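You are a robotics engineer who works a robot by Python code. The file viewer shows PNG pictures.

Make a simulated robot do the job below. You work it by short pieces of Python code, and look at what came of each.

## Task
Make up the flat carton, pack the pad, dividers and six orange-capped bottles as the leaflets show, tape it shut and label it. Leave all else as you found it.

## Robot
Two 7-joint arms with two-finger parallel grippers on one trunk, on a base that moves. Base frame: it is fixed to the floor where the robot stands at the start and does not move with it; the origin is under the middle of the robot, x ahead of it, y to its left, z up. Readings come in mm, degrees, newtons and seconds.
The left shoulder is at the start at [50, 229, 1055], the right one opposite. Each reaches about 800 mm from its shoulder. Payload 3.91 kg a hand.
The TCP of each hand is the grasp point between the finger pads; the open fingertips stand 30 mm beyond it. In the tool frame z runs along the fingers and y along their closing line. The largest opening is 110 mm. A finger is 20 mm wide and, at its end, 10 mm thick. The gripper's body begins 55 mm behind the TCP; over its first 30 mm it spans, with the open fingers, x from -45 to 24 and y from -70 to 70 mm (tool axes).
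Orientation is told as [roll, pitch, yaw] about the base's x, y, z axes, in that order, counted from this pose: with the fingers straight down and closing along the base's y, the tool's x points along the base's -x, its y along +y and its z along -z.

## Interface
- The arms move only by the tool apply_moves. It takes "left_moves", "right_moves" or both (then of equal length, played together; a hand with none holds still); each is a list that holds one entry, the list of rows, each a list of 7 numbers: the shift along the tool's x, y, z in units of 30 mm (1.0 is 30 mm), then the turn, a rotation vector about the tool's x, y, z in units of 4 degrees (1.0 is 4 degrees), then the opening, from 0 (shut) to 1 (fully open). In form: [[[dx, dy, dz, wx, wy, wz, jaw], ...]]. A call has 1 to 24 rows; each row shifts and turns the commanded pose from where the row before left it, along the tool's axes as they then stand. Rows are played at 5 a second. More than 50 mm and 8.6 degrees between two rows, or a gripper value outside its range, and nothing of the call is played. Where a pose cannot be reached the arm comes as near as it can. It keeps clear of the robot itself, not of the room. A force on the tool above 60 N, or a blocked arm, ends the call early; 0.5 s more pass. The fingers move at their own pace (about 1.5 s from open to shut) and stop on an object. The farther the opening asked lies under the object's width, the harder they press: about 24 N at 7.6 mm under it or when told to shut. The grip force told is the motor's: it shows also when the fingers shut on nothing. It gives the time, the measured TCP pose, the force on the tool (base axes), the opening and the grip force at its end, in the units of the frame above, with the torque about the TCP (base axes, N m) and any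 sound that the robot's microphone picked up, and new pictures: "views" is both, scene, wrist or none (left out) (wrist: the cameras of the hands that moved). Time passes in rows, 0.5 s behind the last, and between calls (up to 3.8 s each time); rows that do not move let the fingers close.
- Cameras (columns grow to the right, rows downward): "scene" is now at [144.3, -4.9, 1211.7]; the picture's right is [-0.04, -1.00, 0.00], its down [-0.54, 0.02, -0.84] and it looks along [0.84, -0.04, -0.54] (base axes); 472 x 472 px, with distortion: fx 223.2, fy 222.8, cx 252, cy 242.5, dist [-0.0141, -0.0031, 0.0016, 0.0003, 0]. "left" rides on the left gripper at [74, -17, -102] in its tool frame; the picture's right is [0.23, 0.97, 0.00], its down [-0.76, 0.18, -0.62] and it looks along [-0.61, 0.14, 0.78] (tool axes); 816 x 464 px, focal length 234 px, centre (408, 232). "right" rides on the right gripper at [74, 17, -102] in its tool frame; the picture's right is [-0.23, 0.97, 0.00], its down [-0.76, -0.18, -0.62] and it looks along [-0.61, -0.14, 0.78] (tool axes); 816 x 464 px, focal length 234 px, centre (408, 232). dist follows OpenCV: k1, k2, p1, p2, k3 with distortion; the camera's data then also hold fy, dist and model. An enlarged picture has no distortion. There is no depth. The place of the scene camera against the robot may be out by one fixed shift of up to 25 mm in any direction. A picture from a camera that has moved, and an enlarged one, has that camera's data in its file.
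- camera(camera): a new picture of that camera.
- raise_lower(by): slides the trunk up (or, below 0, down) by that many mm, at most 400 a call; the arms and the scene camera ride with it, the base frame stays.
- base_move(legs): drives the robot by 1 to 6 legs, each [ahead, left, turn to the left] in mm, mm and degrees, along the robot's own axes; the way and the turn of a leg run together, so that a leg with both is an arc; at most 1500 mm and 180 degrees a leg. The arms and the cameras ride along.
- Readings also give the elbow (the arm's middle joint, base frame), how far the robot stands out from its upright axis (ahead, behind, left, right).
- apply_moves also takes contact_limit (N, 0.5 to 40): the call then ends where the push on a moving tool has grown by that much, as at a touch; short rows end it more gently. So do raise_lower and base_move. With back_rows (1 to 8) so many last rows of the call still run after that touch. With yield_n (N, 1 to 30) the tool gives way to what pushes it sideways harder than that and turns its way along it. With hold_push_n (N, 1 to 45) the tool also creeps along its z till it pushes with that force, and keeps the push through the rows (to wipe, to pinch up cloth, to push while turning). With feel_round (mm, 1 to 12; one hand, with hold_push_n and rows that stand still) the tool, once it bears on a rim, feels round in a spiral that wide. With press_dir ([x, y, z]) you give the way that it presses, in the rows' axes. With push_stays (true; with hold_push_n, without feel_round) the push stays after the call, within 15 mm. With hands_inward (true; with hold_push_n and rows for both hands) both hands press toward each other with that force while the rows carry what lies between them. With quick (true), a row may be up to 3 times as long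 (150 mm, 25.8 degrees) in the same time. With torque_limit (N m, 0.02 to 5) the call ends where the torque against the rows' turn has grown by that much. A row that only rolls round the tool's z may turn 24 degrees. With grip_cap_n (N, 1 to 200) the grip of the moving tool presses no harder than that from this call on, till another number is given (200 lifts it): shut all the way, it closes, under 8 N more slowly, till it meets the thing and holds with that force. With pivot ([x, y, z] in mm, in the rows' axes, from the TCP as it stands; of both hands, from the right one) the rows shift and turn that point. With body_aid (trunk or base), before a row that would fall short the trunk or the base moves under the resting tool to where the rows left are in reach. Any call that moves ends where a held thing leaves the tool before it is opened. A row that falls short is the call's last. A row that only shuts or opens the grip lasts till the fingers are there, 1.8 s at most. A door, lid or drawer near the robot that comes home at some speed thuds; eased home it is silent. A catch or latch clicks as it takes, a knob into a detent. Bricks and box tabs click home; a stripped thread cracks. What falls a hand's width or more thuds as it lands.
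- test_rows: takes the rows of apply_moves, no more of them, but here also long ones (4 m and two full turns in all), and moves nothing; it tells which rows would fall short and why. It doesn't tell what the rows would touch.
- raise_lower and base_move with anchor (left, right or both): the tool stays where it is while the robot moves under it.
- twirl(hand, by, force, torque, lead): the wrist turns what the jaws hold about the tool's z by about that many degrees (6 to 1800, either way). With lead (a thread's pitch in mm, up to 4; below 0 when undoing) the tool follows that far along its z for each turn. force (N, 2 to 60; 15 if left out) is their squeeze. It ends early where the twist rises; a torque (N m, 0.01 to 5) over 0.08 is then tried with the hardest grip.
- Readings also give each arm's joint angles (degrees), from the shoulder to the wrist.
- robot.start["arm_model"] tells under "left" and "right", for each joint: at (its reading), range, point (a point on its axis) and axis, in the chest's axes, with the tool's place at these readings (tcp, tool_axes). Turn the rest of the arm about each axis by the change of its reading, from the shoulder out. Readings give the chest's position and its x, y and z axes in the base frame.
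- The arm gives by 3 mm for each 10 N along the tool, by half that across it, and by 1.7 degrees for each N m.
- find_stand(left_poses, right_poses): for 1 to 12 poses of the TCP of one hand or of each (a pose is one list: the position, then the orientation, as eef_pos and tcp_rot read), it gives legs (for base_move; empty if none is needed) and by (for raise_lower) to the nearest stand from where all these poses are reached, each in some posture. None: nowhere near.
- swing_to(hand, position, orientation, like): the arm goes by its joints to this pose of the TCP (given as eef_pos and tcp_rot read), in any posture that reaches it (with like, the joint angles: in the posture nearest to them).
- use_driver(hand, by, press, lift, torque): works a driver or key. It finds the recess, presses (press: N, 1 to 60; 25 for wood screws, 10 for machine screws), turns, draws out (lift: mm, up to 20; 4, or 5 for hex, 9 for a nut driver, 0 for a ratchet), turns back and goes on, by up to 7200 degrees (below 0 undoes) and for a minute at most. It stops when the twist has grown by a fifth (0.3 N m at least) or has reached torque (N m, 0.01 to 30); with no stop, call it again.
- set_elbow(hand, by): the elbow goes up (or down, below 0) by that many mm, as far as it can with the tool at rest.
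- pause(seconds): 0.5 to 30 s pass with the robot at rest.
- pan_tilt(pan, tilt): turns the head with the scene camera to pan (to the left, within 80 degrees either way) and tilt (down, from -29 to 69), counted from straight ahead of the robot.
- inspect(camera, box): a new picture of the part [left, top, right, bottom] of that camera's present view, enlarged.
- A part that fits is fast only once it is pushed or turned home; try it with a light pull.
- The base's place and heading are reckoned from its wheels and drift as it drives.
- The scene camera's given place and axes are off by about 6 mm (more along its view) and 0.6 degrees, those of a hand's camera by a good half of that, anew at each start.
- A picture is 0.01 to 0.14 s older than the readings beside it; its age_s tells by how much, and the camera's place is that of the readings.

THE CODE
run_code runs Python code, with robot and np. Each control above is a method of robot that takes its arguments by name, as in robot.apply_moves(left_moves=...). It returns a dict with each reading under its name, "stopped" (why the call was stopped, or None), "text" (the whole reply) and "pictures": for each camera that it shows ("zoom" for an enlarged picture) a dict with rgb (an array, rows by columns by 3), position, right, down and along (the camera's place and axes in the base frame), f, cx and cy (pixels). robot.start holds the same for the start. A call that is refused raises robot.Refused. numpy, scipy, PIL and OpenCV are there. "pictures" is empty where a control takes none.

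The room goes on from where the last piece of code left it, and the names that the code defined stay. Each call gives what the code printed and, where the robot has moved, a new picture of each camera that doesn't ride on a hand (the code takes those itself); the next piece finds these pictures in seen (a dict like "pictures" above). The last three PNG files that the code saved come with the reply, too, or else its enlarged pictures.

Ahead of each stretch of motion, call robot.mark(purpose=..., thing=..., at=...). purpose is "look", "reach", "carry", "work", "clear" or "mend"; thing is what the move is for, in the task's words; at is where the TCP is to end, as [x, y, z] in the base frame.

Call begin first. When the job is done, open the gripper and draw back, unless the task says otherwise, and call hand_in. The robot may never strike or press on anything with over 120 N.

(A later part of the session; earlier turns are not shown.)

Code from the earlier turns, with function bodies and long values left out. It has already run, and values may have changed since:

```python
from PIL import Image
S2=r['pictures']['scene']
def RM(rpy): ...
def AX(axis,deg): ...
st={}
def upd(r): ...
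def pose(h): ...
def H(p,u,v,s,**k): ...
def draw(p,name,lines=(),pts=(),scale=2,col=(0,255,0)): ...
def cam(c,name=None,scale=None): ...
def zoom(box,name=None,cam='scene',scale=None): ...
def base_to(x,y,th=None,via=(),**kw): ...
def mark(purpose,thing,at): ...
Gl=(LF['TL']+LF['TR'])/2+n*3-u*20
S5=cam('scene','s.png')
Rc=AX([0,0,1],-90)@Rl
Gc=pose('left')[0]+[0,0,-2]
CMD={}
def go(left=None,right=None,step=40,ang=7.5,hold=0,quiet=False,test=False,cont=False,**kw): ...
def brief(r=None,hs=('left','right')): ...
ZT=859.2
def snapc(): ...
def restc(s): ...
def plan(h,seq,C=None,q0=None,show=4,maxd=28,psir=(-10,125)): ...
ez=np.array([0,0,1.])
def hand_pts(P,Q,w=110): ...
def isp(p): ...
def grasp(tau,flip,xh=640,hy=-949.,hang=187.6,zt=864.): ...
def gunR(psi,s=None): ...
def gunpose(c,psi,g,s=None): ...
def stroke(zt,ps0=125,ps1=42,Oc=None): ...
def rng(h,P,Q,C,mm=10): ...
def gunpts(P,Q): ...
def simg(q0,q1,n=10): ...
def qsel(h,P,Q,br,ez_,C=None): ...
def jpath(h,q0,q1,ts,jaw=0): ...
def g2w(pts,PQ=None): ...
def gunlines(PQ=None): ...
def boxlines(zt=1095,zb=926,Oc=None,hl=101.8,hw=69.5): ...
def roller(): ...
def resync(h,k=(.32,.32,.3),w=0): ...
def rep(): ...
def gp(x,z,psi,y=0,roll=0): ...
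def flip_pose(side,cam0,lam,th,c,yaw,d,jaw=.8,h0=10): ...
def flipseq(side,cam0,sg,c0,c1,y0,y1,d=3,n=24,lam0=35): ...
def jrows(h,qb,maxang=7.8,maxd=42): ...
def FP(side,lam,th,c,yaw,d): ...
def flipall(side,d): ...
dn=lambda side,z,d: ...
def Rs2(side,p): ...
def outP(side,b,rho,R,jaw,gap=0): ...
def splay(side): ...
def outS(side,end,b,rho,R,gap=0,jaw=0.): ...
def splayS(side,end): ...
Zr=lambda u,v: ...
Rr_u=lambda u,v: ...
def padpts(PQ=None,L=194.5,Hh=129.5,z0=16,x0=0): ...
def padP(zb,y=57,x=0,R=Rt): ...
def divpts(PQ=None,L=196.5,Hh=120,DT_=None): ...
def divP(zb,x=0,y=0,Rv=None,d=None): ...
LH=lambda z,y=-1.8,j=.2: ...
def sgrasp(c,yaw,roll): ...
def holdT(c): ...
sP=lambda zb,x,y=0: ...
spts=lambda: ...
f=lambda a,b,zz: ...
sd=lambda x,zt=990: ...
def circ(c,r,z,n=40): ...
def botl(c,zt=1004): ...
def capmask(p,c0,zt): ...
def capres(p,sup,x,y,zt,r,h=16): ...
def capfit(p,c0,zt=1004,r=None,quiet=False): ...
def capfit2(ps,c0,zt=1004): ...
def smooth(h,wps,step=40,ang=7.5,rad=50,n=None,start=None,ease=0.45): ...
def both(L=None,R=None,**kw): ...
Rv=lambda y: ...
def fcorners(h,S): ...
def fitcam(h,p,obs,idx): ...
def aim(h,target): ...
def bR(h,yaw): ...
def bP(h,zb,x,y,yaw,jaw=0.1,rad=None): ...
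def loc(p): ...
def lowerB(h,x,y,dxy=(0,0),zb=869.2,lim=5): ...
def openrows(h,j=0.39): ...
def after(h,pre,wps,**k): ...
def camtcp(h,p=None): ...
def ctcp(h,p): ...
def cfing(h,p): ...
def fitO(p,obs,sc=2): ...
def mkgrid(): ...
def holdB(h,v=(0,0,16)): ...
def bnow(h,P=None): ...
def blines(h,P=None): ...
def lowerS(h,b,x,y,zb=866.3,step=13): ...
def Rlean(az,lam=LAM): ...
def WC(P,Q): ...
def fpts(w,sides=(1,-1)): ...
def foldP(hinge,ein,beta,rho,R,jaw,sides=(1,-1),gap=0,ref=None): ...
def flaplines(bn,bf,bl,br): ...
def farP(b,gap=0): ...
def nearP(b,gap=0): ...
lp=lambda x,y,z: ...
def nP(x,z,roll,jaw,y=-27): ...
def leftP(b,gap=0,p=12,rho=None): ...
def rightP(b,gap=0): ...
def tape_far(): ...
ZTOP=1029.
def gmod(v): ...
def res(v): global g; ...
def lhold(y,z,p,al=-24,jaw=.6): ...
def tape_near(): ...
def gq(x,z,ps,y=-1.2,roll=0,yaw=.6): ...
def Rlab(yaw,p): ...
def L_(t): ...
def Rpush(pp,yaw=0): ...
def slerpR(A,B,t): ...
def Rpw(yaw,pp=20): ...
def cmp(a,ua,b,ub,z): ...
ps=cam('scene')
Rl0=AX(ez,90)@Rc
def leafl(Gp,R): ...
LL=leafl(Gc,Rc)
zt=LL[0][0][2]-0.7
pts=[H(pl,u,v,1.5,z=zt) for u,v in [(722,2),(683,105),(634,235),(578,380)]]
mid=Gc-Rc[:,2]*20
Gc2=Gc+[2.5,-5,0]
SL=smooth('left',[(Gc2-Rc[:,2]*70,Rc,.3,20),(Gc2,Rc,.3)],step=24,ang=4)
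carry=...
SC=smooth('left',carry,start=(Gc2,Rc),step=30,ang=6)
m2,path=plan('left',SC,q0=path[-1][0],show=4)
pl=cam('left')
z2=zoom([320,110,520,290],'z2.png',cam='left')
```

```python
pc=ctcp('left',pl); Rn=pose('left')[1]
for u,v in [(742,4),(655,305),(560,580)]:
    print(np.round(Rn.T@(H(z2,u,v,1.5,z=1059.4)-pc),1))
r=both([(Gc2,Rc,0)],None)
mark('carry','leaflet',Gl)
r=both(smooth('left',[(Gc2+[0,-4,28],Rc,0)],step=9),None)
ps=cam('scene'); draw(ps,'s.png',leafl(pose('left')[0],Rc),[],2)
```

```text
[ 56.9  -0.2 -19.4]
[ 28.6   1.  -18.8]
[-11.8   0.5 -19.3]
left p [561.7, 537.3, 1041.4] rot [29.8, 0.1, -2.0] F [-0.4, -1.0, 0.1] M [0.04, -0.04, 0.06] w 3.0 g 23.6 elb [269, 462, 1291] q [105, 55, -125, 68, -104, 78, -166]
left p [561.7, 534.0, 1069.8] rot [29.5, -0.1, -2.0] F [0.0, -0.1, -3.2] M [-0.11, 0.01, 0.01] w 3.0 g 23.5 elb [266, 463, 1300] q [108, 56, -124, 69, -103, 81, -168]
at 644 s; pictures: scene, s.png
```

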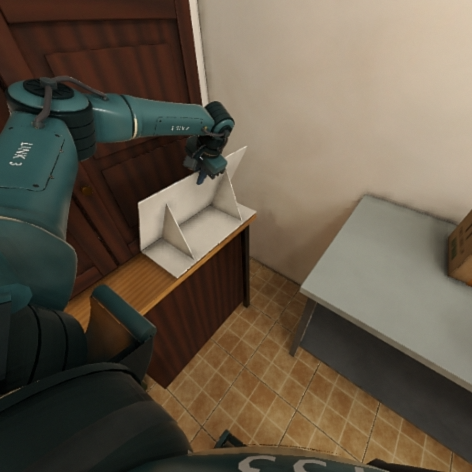

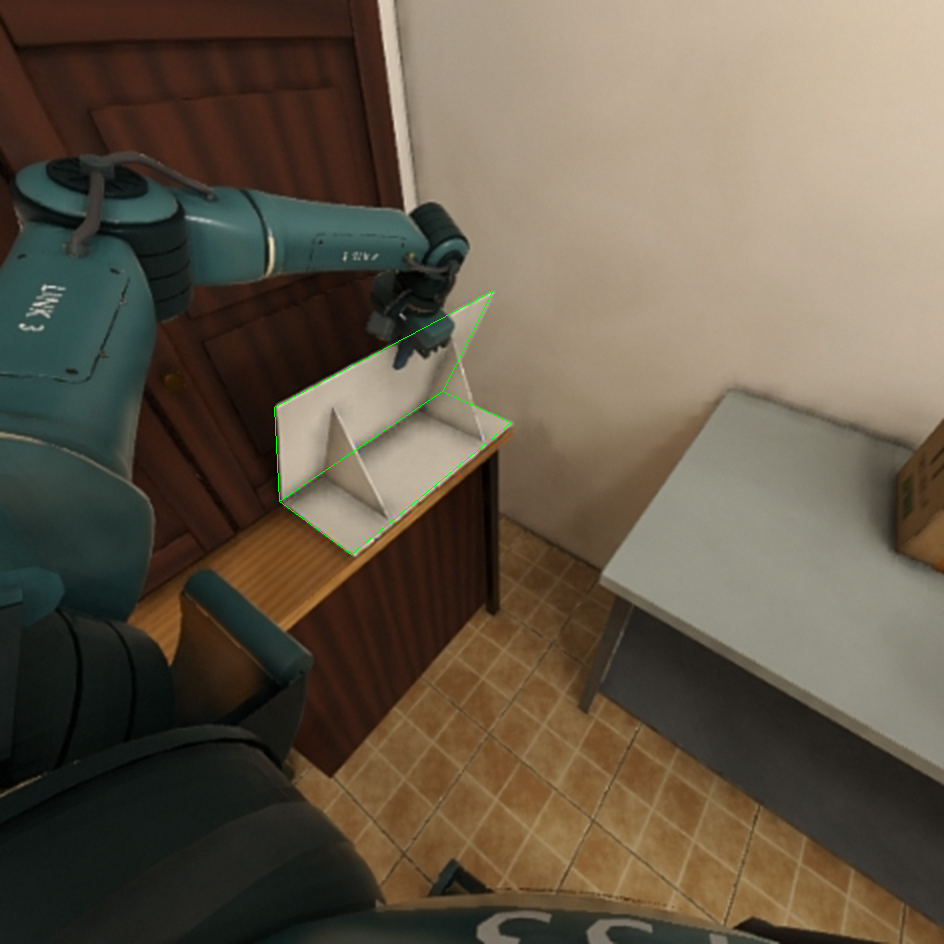

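```python
carry=[(np.array([560,490,1100.]),Rc,0,30),(np.array([522,375,1135.]),AX(ez,-68)@Rl0,0,80),(np.array([492,175,1143.]),AX(ez,-22)@Rl0,0,80),(np.array([487,15,1143.]),Rl0,0)]
SC=smooth('left',carry,step=30,ang=6)
ok=True
for s in SC:
    LL=leafl(s[0],s[1]); P=np.array(LL[0]+LL[1])
    # dense base outline
    B=np.array([a+(b-a)*t for a,b in zip([LL[1][i] for i in(0,1,2,3)],[LL[1][i] for i in(1,2,3,0)]) for t in np.linspace(0,1,12)])
    ot=(B[:,0]>505)&(B[:,1]<170)
    print(np.round(s[0]),'ymax',P[:,1].max().round(),'xmin',P[:,0].min().round(),'ymin',P[:,1].min().round(),'z over table',B[ot,2].min().round() if ot.any() else None)
    if ot.any() and B[ot,2].min()<875: ok=False
print(st.get('stands out'), [k for k in st if 'stand' in k]); both(SC,None,test=True)
if ok:
    r=both(SC,None)
    r=upd(robot.pan_tilt(pan=0,tilt=45))
    ps=cam('scene'); draw(ps,'s.png',leafl(pose('left')[0],pose('left')[1]),[],2)
```

```text
[ 562.  521. 1077.] ymax 669.0 xmin 352.0 ymin 464.0 z over table None
[ 560.  501. 1091.] ymax 647.0 xmin 350.0 ymin 445.0 z over table None
[ 555.  474. 1104.] ymax 620.0 xmin 342.0 ymin 423.0 z over table None
[ 546.  447. 1113.] ymax 610.0 xmin 322.0 ymin 378.0 z over table None
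[ 537.  420. 1121.] ymax 600.0 xmin 304.0 ymin 332.0 z over table None
[ 529.  392. 1128.] ymax 589.0 xmin 288.0 ymin 285.0 z over table None
[ 523.  364. 1132.] ymax 576.0 xmin 275.0 ymin 238.0 z over table None
[ 517.  336. 1135.] ymax 562.0 xmin 266.0 ymin 194.0 z over table None
[ 512.  310. 1137.] ymax 547.0 xmin 260.0 ymin 151.0 z over table None
[ 508.  284. 1139.] ymax 529.0 xmin 258.0 ymin 111.0 z over table None
[ 504.  258. 1140.] ymax 508.0 xmin 259.0 ymin 73.0 z over table None
[ 501.  231. 1141.] ymax 484.0 xmin 262.0 ymin 36.0 z over table 898.0
[ 497.  202. 1142.] ymax 456.0 xmin 269.0 ymin -1.0 z over table 899.0
[ 494.  172. 1142.] ymax 424.0 xmin 277.0 ymin -36.0 z over table 900.0
[ 492.  143. 1143.] ymax 390.0 xmin 288.0 ymin -69.0 z over table 900.0
[ 490.  113. 1143.] ymax 354.0 xmin 299.0 ymin -101.0 z over table 901.0
[ 489.   83. 1143.] ymax 318.0 xmin 310.0 ymin -131.0 z over table 901.0
[ 488.   53. 1143.] ymax 280.0 xmin 322.0 ymin -160.0 z over table 901.0
[ 487.   28. 1143.] ymax 249.0 xmin 333.0 ymin -183.0 z over table 901.0
[ 487.   15. 1143.] ymax 231.0 xmin 339.0 ymin -195.0 z over table 901.0
[572.0, 295.0, 573.0, 588.0] ['stands out']
every row is in reach
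left p [488.1, 18.2, 1141.5] rot [29.7, -0.3, 88.0] F [0.3, -0.3, -2.7] M [-0.01, -0.13, 0.04] w 3.0 g 24.1 elb [380, 234, 1342] q [108, 7, -112, 63, -43, 102, -40]
at 650 s; pictures: scene, s.png
```

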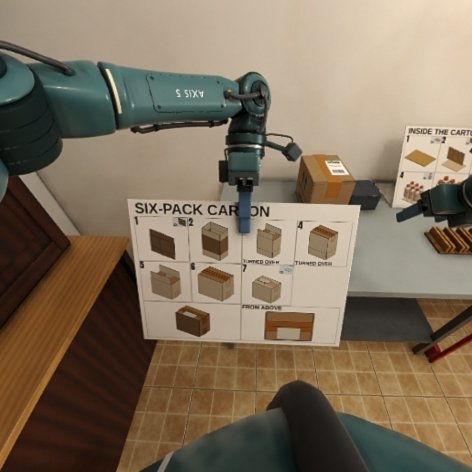

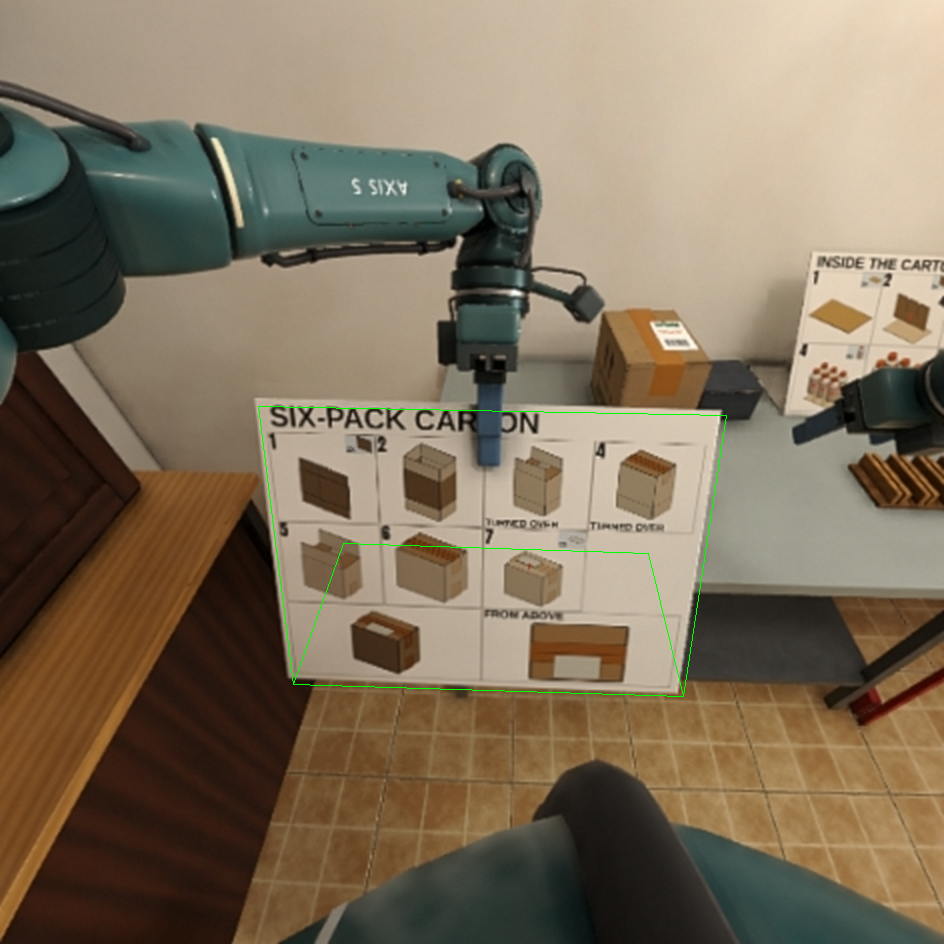

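```python
b=np.array(st['robot x, y, heading']); d=Gl-pose('left')[0]
mark('carry','leaflet',Gl)
sc=snapc(); r=base_to(b[0]+d[0]-8,b[1]+d[1],0); restc(sc)
ps=cam('scene'); pl=cam('left')
home=leafl(Gl,Rl0)
draw(ps,'s.png',home+leafl(pose('left')[0],pose('left')[1])[:1],[Gl],2); draw(pl,'l.png',home+boxlines(ZTOP,ZT),[],1.5)
Image.fromarray(S5['rgb']).resize((944,944),Image.LANCZOS).save('a.png')
```

```text
left p [712.8, -244.0, 1141.3] rot [29.6, -0.2, 87.9] F [-0.5, -0.4, -3.0] M [-0.02, -0.16, 0.02] w 3.0 g 23.7 elb [607, -25, 1342] q [108, 7, -112, 63, -43, 102, -40]
right p [762.1, -624.6, 1110.6] rot [0.0, 34.8, 179.8] F [-0.8, 0.3, -0.7] M [-0.01, 0.02, -0.02] w 76.1 g 0.0 elb [409, -792, 1215] q [62, 73, -56, 114, 64, -73, -140]
base [258.2, -274.5, -0.1] chest [258.6, -273.4, 1253.8]
at 653 s; pictures: scene, s.png, l.png, a.png
```

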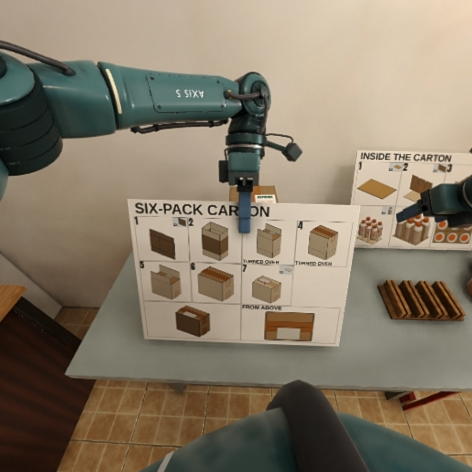

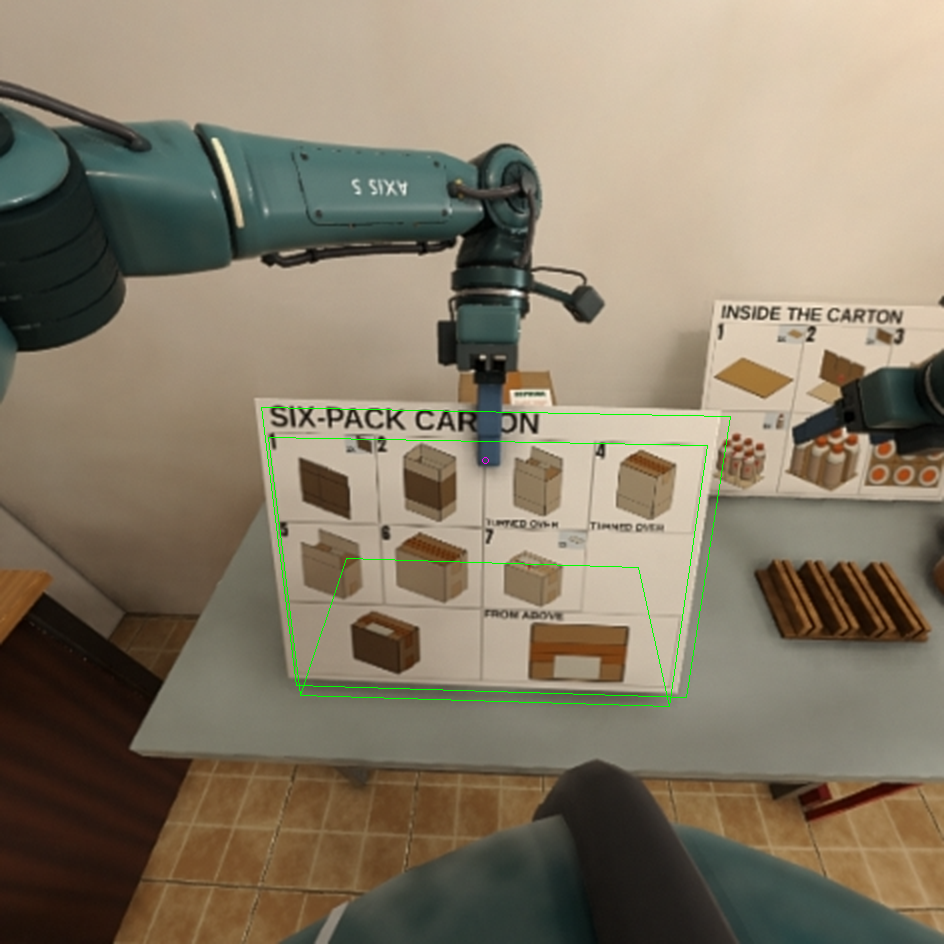

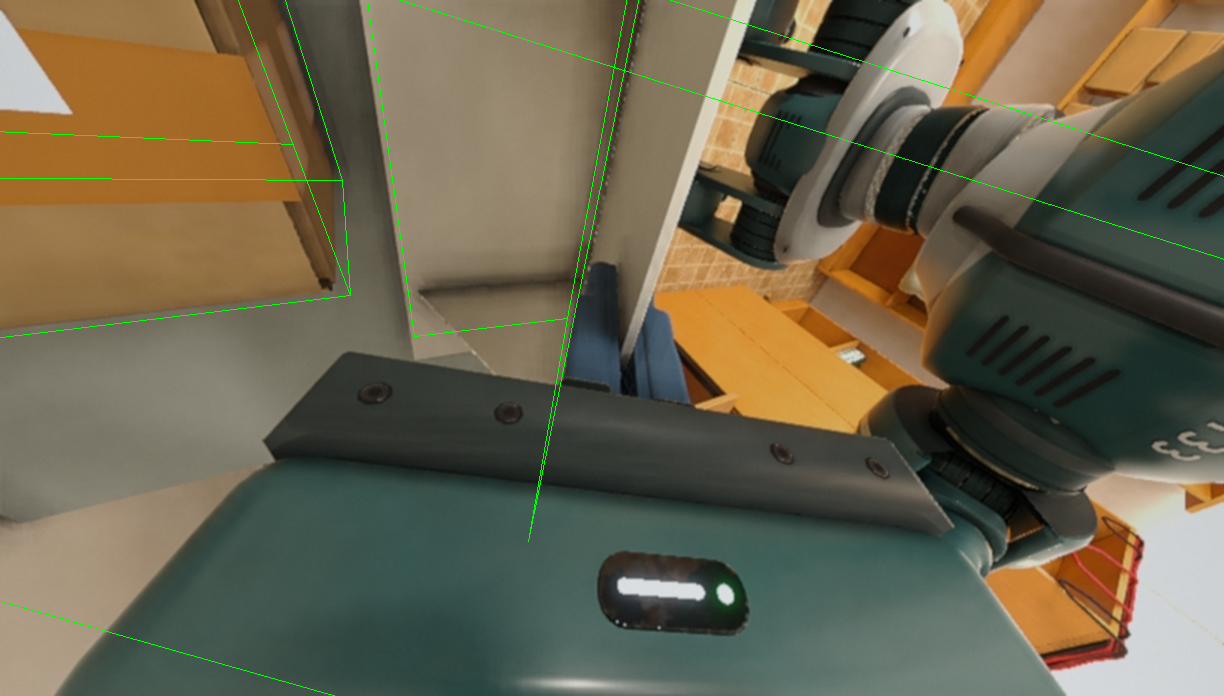

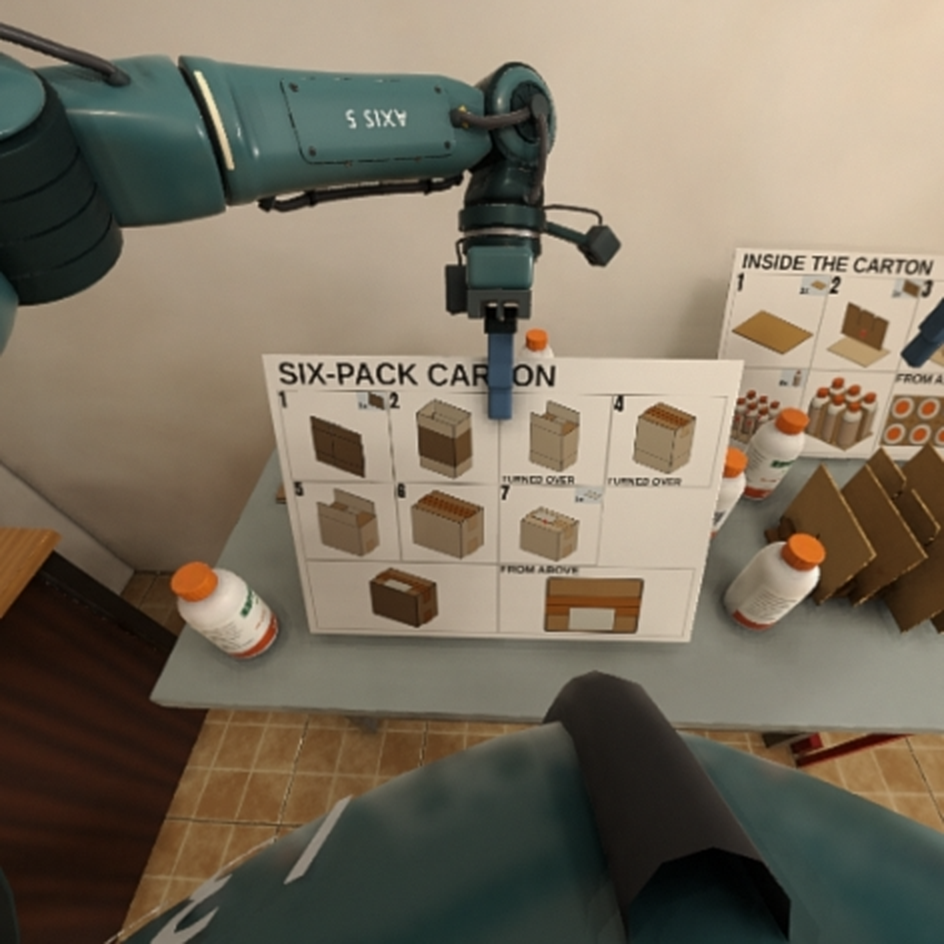

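```python
cmp(S5,(151,700),ps,(132,748),ZT)
cmp(S5,(736,249),ps,(714,301),1123.5)
cmp(S5,(60,531),ps,(49,571),797)
print('leaflet 1'); 
for a,b,z in [((263,355),(255,398),1123.5),((744,361),(722,410),1123.5),((311,633),(289,678),863.5),((690,642),(678,693),863.5)]:
    A=H(S5,*a,2,z=z+35); B=H(ps,*b,2,z=z+37.5); print(np.round(A),np.round(B),np.round(B-A,1))
print(ctcp('left',pl),pose('left')[0],CMD['left'][0])
```

```text
[525. 154. 859.] [528. 149. 859.] [ 3.  -4.4  0. ]
[1042. -559. 1124.] [1044. -564. 1124.] [ 1.9 -4.7  0. ]
[791. 477. 797.] [797. 480. 797.] [6.1 3.3 0. ]
leaflet 1
[ 735.  -25. 1158.] [ 742.  -24. 1161.] [7.2 0.8 2.5]
[ 726. -445. 1158.] [ 721. -449. 1161.] [-4.9 -3.5  2.5]
[586. -22. 898.] [587. -18. 901.] [1.1 4.1 2.5]
[ 576. -442.  898.] [ 570. -440.  901.] [-6.5  2.1  2.5]
[ 716.29 -242.19 1141.55] [ 712.8 -244.  1141.3] [ 711.99 -245.43 1142.53]
at 653 s; pictures: none, as the robot has not moved
```

```python
Rh=AX(ez,1.0)@CMD['left'][1]; Ph=CMD['left'][0]+[3.5,-3,0]
r=both(smooth('left',[(np.r_[Ph[:2],1112],Rh,0)],step=10),None,quiet=True)
r=go(left=[(np.r_[Ph[:2],1099],Rh,0)],step=2.5,cont=True,contact_limit=3)
r=upd(robot.pause(seconds=0.5)); brief(r,['left'])
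ps=cam('scene'); draw(ps,'s.png',home[:1],[],2)
```

```text
STOPPED: stopped in row 6 (left hand): the force on the tool changed by as much as was asked; the commanded pose now li
left p [717.2, -246.4, 1103.8] rot [29.9, 0.1, 88.7] F [-0.5, 0.7, -2.8] M [-0.19, 0.0, -0.02] w 3.0 g 23.7 elb [613, -29, 1322] q [104, 6, -112, 63, -45, 98, -41]
left p [716.4, -245.4, 1103.4] rot [29.9, -0.2, 89.0] F [-0.9, -0.1, -1.1] M [-0.26, 0.05, 0.0] w 3.0 g 24.3 elb [611, -29, 1323] q [104, 7, -112, 63, -45, 98, -40]
at 657 s; pictures: scene, s.png
```

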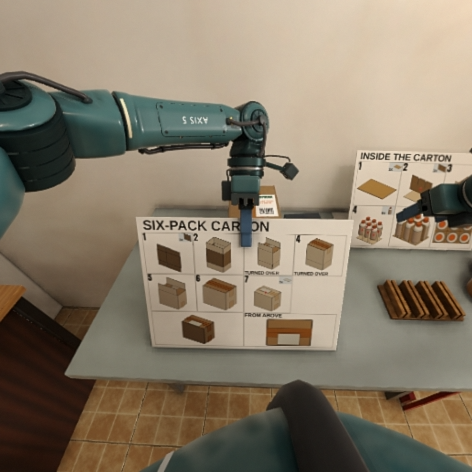

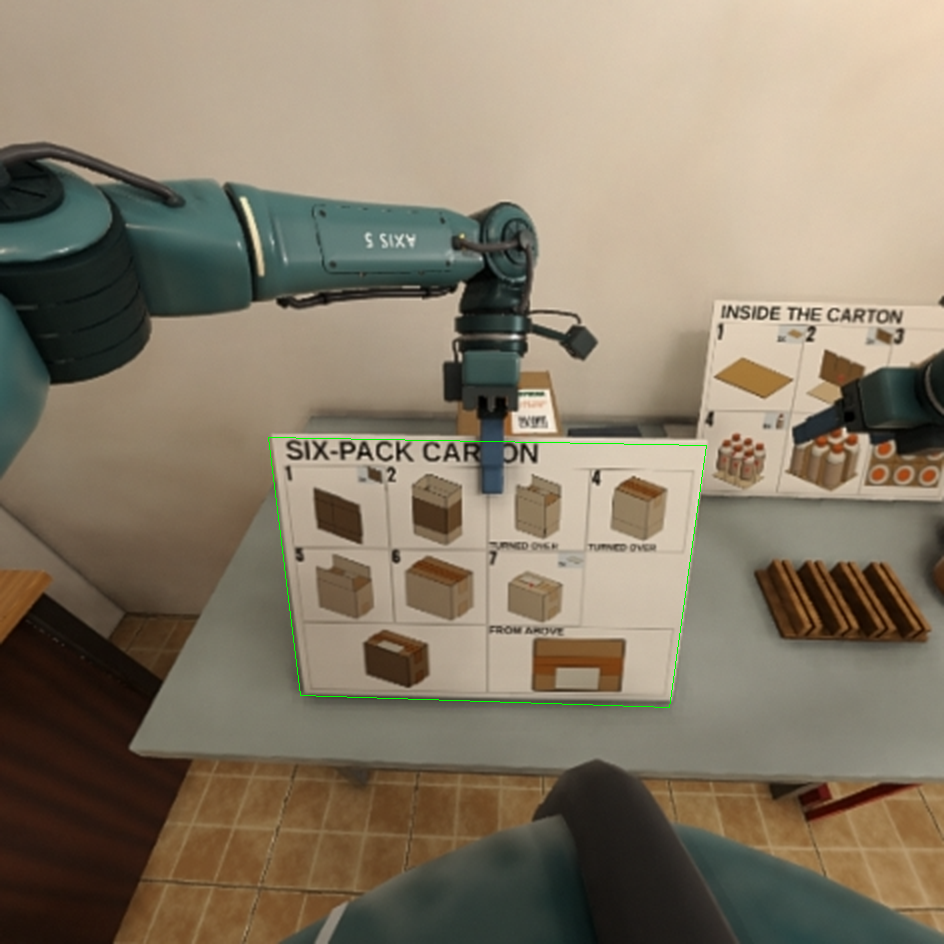

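```python
p0,R0=CMD['left']; p1=p0+[0,0,-1.5]
mark('clear','leaflet',p1-R0[:,2]*85)
r=both([(p1,R0,0)],None,quiet=True)
r=both([(p1,R0,.3)],None)
SL=smooth('left',[(p1-R0[:,2]*85,R0,.4)],step=22)
r=both(SL,None)
ps=cam('scene'); draw(ps,'s.png',home[:1],[],2); pl=cam('left','l.png')
```

```text
left p [716.9, -245.3, 1100.6] rot [29.6, -0.4, 88.9] F [0.4, 0.9, 0.4] M [0.01, 0.02, -0.03] w 33.0 g 0.1 elb [610, -28, 1318] q [104, 6, -113, 63, -46, 98, -40]
left p [758.8, -245.1, 1173.8] rot [29.6, -0.1, 88.9] F [-0.4, -0.4, -1.1] M [0.01, -0.03, -0.02] w 44.1 g 0.0 elb [609, -72, 1334] q [106, -2, -110, 40, -45, 112, -48]
at 660 s; pictures: scene, s.png, l.png
```

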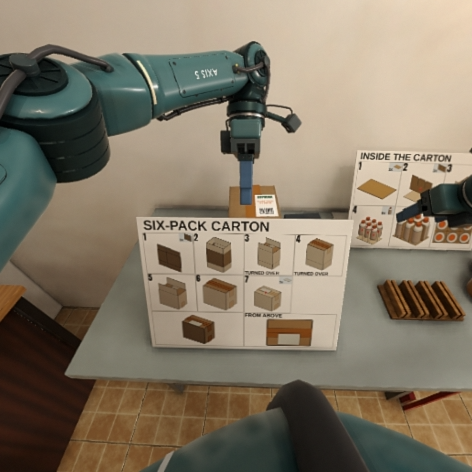

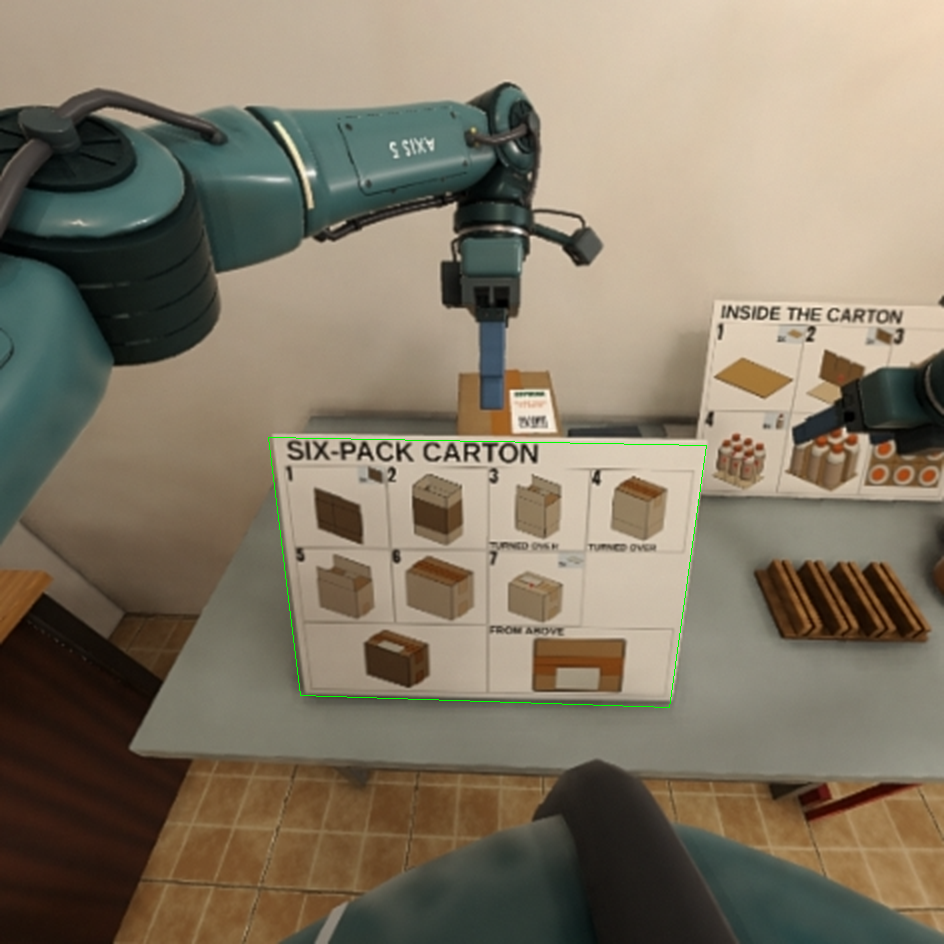

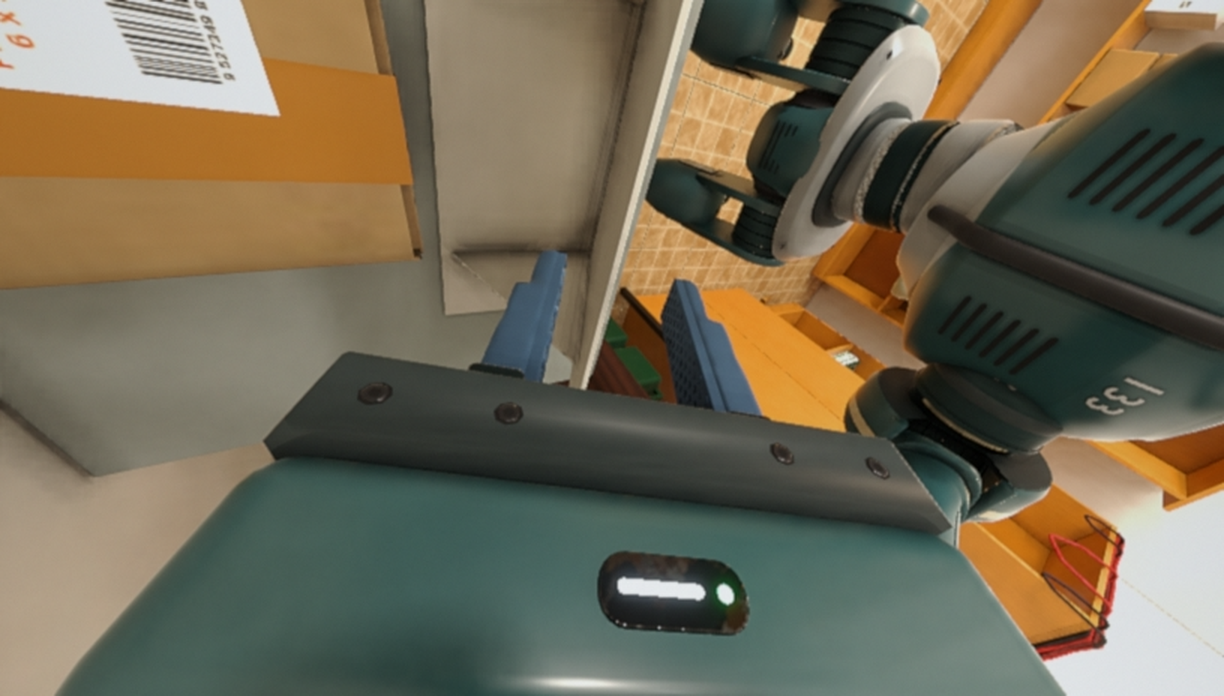

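```python
Rf=RM([10,0,70])
SL=smooth('left',[(np.array([755,-190,1212.]),slerpR(R0,Rf,.3),.6,30),(np.array([715,-20,1225.]),Rf,1.0)],step=36)
m,path=plan('left',SL,q0=st['left_joint angles'],show=3)
print(min(hand_pts(s[0],s[1],s[2]*110)[:,2].min() for s in SL))
if m>5:
    mark('clear','leaflet',SL[-1][0])
    r=both(SL,[(CMD['right'][0],CMD['right'][1],1.0)]*len(SL))
    mark('clear','carton',SL[-1][0]+[-220,-80,0])
    sc=snapc(); r=base_to(40,-360,0); restc(sc)
    ps=cam('scene','s.png')
```

```text
0 [ 759. -238. 1182.] q [ 108    0 -113   41  -41  112  -46] m 2 elb [ 606.  -66. 1342.] wr [ 855. -236. 1347.]
3 [ 752. -179. 1211.] q [ 115   13 -118   55  -32  107  -29] m 8 elb [ 590.    8. 1375.] wr [ 847. -149. 1373.]
6 [ 735. -103. 1219.] q [ 125   28 -129   69  -26   98  -14] m 17 elb [ 549.   85. 1403.] wr [ 818.  -47. 1380.]
9 [ 718.  -31. 1224.] q [ 127   44 -125   78  -33   96    5] m 18 elb [ 504.  159. 1384.] wr [ 782.   45. 1386.]
10 [ 715.  -20. 1225.] q [ 129   46 -127   79  -32   96    7] m 19 elb [ 495.  166. 1387.] wr [ 776.   59. 1387.]
min margin 3 
1139.346598864088
at 660 s; pictures: none, as the robot has not moved
```

```python
mark('clear','leaflet',SL[-1][0])
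r=both(SL,[(CMD['right'][0],CMD['right'][1],1.0)]*len(SL))
mark('clear','carton',SL[-1][0]+[-220,-80,0])
sc=snapc(); r=base_to(40,-360,0); restc(sc)
ps=cam('scene'); draw(ps,'s.png',home[:1],[],2)
z1=zoom([215,130,325,240],'z1.png'); z2=zoom([330,160,472,302],'z2.png')
```

```text
left p [713.3, -19.6, 1225.1] rot [29.7, -10.1, 159.2] F [0.1, -0.1, 0.1] M [0.02, 0.0, 0.0] w 110.0 g 0.0 elb [496, 170, 1376] q [126, 48, -121, 80, -36, 97, 10]
right p [762.5, -625.1, 1110.5] rot [0.0, 34.8, 179.8] F [0.1, -0.8, -0.1] M [-0.01, -0.02, -0.03] w 109.6 g 0.1 elb [408, -792, 1213] q [62, 73, -56, 114, 64, -73, -140]
left p [492.8, -106.3, 1225.4] rot [29.6, -9.9, 158.8] F [-0.5, 0.5, -0.7] M [0.03, -0.01, 0.0] w 110.0 g 0.1 elb [279, 89, 1375] q [126, 48, -121, 80, -36, 97, 10]
right p [538.5, -713.7, 1109.2] rot [-0.1, 34.8, 179.5] F [0.2, 0.0, -0.1] M [-0.02, 0.01, -0.03] w 109.6 g 0.1 elb [185, -880, 1218] q [62, 73, -56, 114, 64, -73, -140]
base [37.7, -356.5, -0.5] chest [37.9, -358.7, 1254.2]
at 665 s; pictures: scene, s.png, z1.png, z2.png
```

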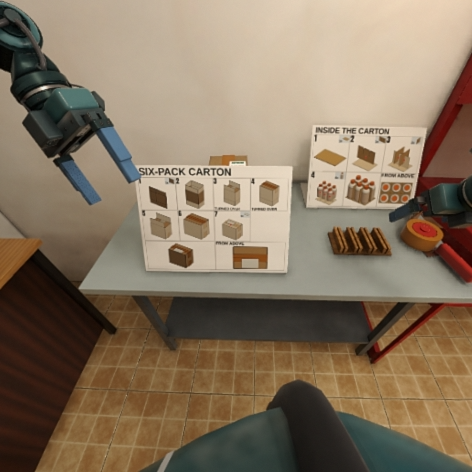

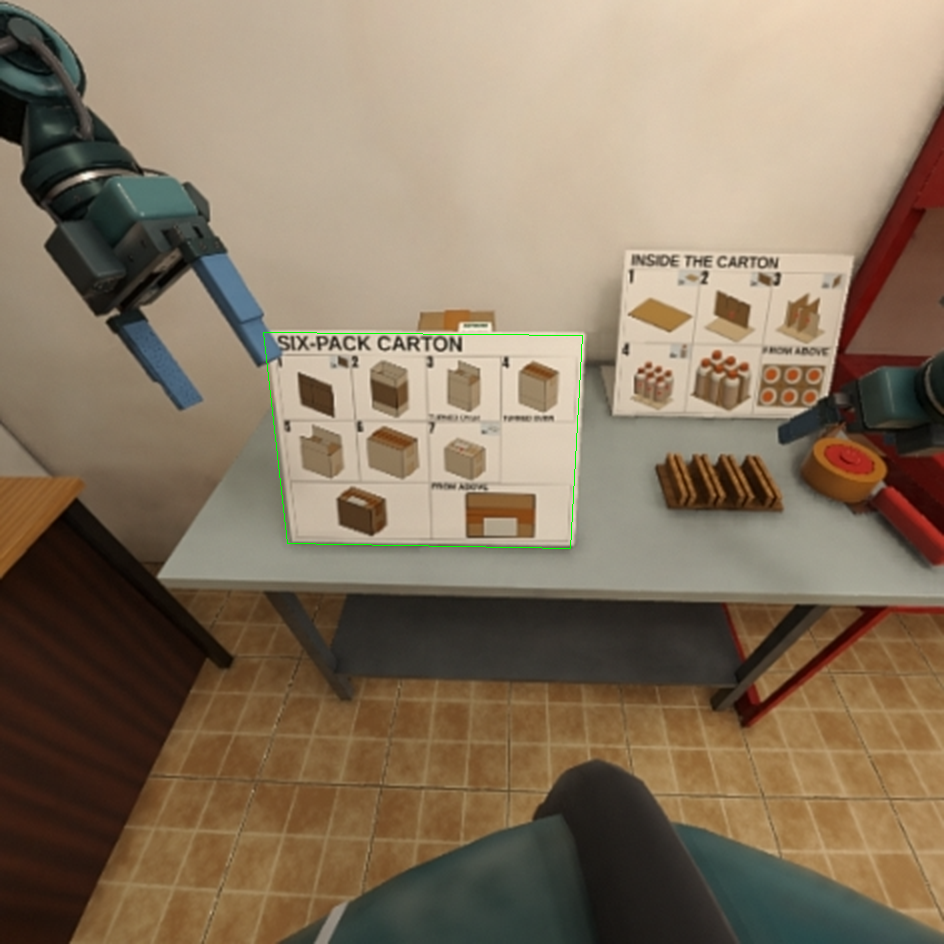

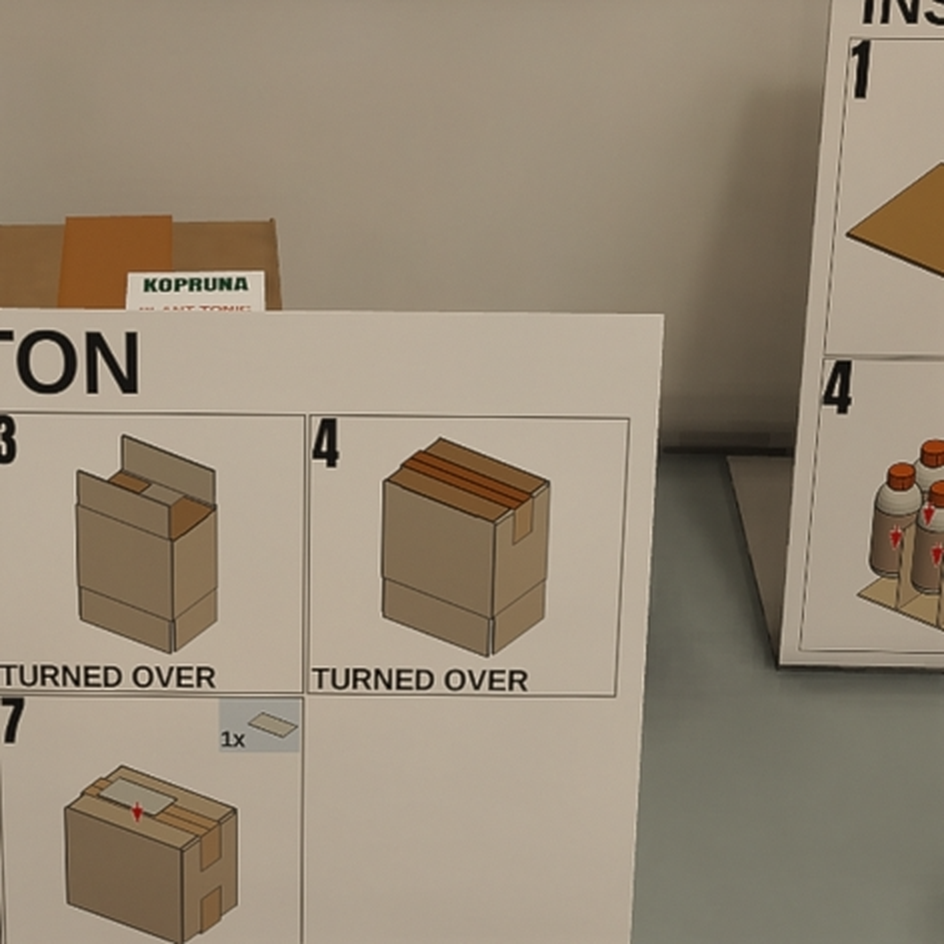

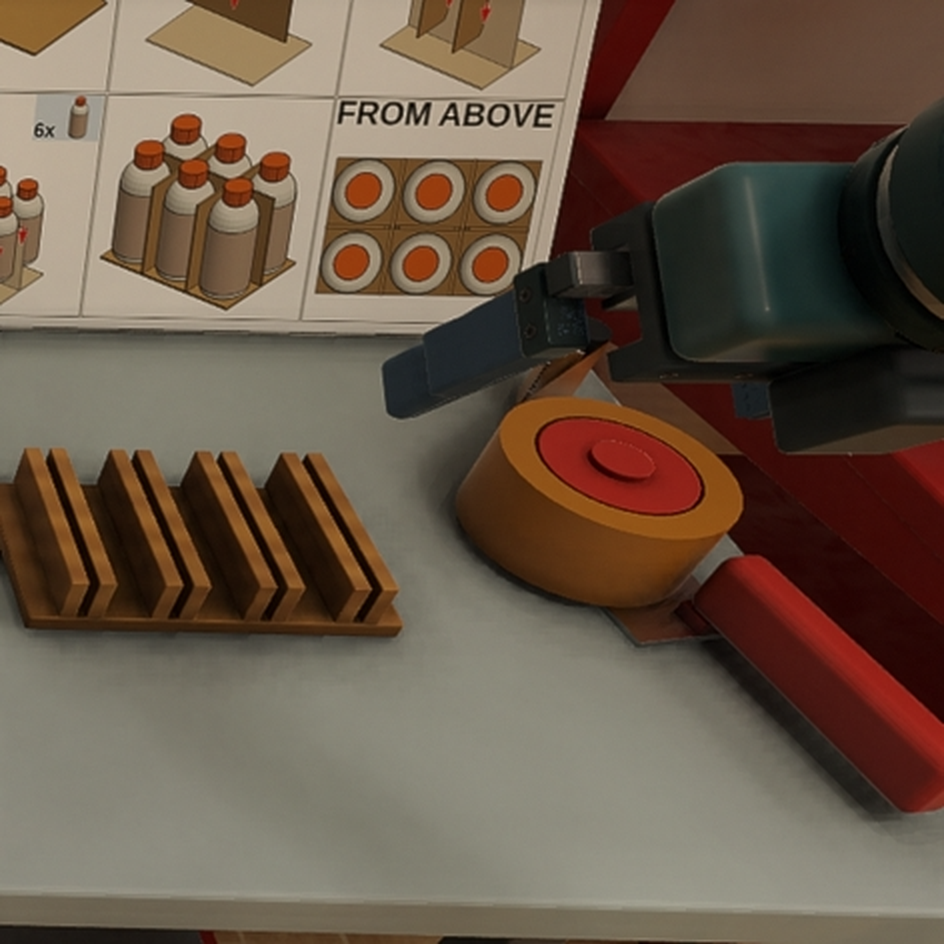

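```python
print('roll');cmp(S2,(812,467),ps,(848,456),915)
print('handle end');cmp(S2,(905,560),ps,(938,553),885)
print('rack');cmp(S2,(640,517),ps,(671,510),ZT)
print('leaflet2');cmp(S2,(599,277),ps,(626,251),1123.5); cmp(S2,(812,281),ps,(853,255),1123.5)
print('leaflet1');cmp(S2,(255,349),ps,(266,331),1123.5); cmp(S2,(553,353),ps,(586,333),1123.5); cmp(S2,(274,550),ps,(290,542),863); cmp(S2,(547,555),ps,(574,547),863)
print('table');cmp(S2,(146,583),ps,(159,578),ZT)
brief(None)
```

```text
roll
[ 717. -905.  915.] [ 712. -907.  915.] [-4.6 -2.7  0. ]
handle end
[ 540. -966.  885.] [ 539. -959.  885.] [-0.9  7.4  0. ]
rack
[ 654. -605.  859.] [ 646. -611.  859.] [-7.7 -6.3  0. ]
leaflet2
[1040. -562. 1124.] [1040. -568. 1124.] [-0.4 -5.6  0. ]
[1025. -971. 1124.] [1029. -982. 1124.] [  4.  -11.3   0. ]
leaflet1
[ 734.  -26. 1124.] [ 734.  -30. 1124.] [-0.  -4.1  0. ]
[ 716. -445. 1124.] [ 722. -451. 1124.] [ 6.  -5.8  0. ]
[584. -19. 863.] [584. -22. 863.] [ 0.9 -3.3  0. ]
[ 571. -442.  863.] [ 571. -446.  863.] [ 0.3 -3.7  0. ]
table
[525. 151. 859.] [525. 146. 859.] [-0.2 -4.2  0. ]
left p [492.8, -106.3, 1225.4] rot [29.6, -9.9, 158.8] F [-0.5, 0.5, -0.7] M [0.03, -0.01, 0.0] w 110.0 g 0.1 elb [279, 89, 1375] q [126, 48, -121, 80, -36, 97, 10]
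right p [538.5, -713.7, 1109.2] rot [-0.1, 34.8, 179.5] F [0.2, 0.0, -0.1] M [-0.02, 0.01, -0.03] w 109.6 g 0.1 elb [185, -880, 1218] q [62, 73, -56, 114, 64, -73, -140]
at 665 s; pictures: none, as the robot has not moved
```

Request:
hand_in()

```text
Handed in.
```

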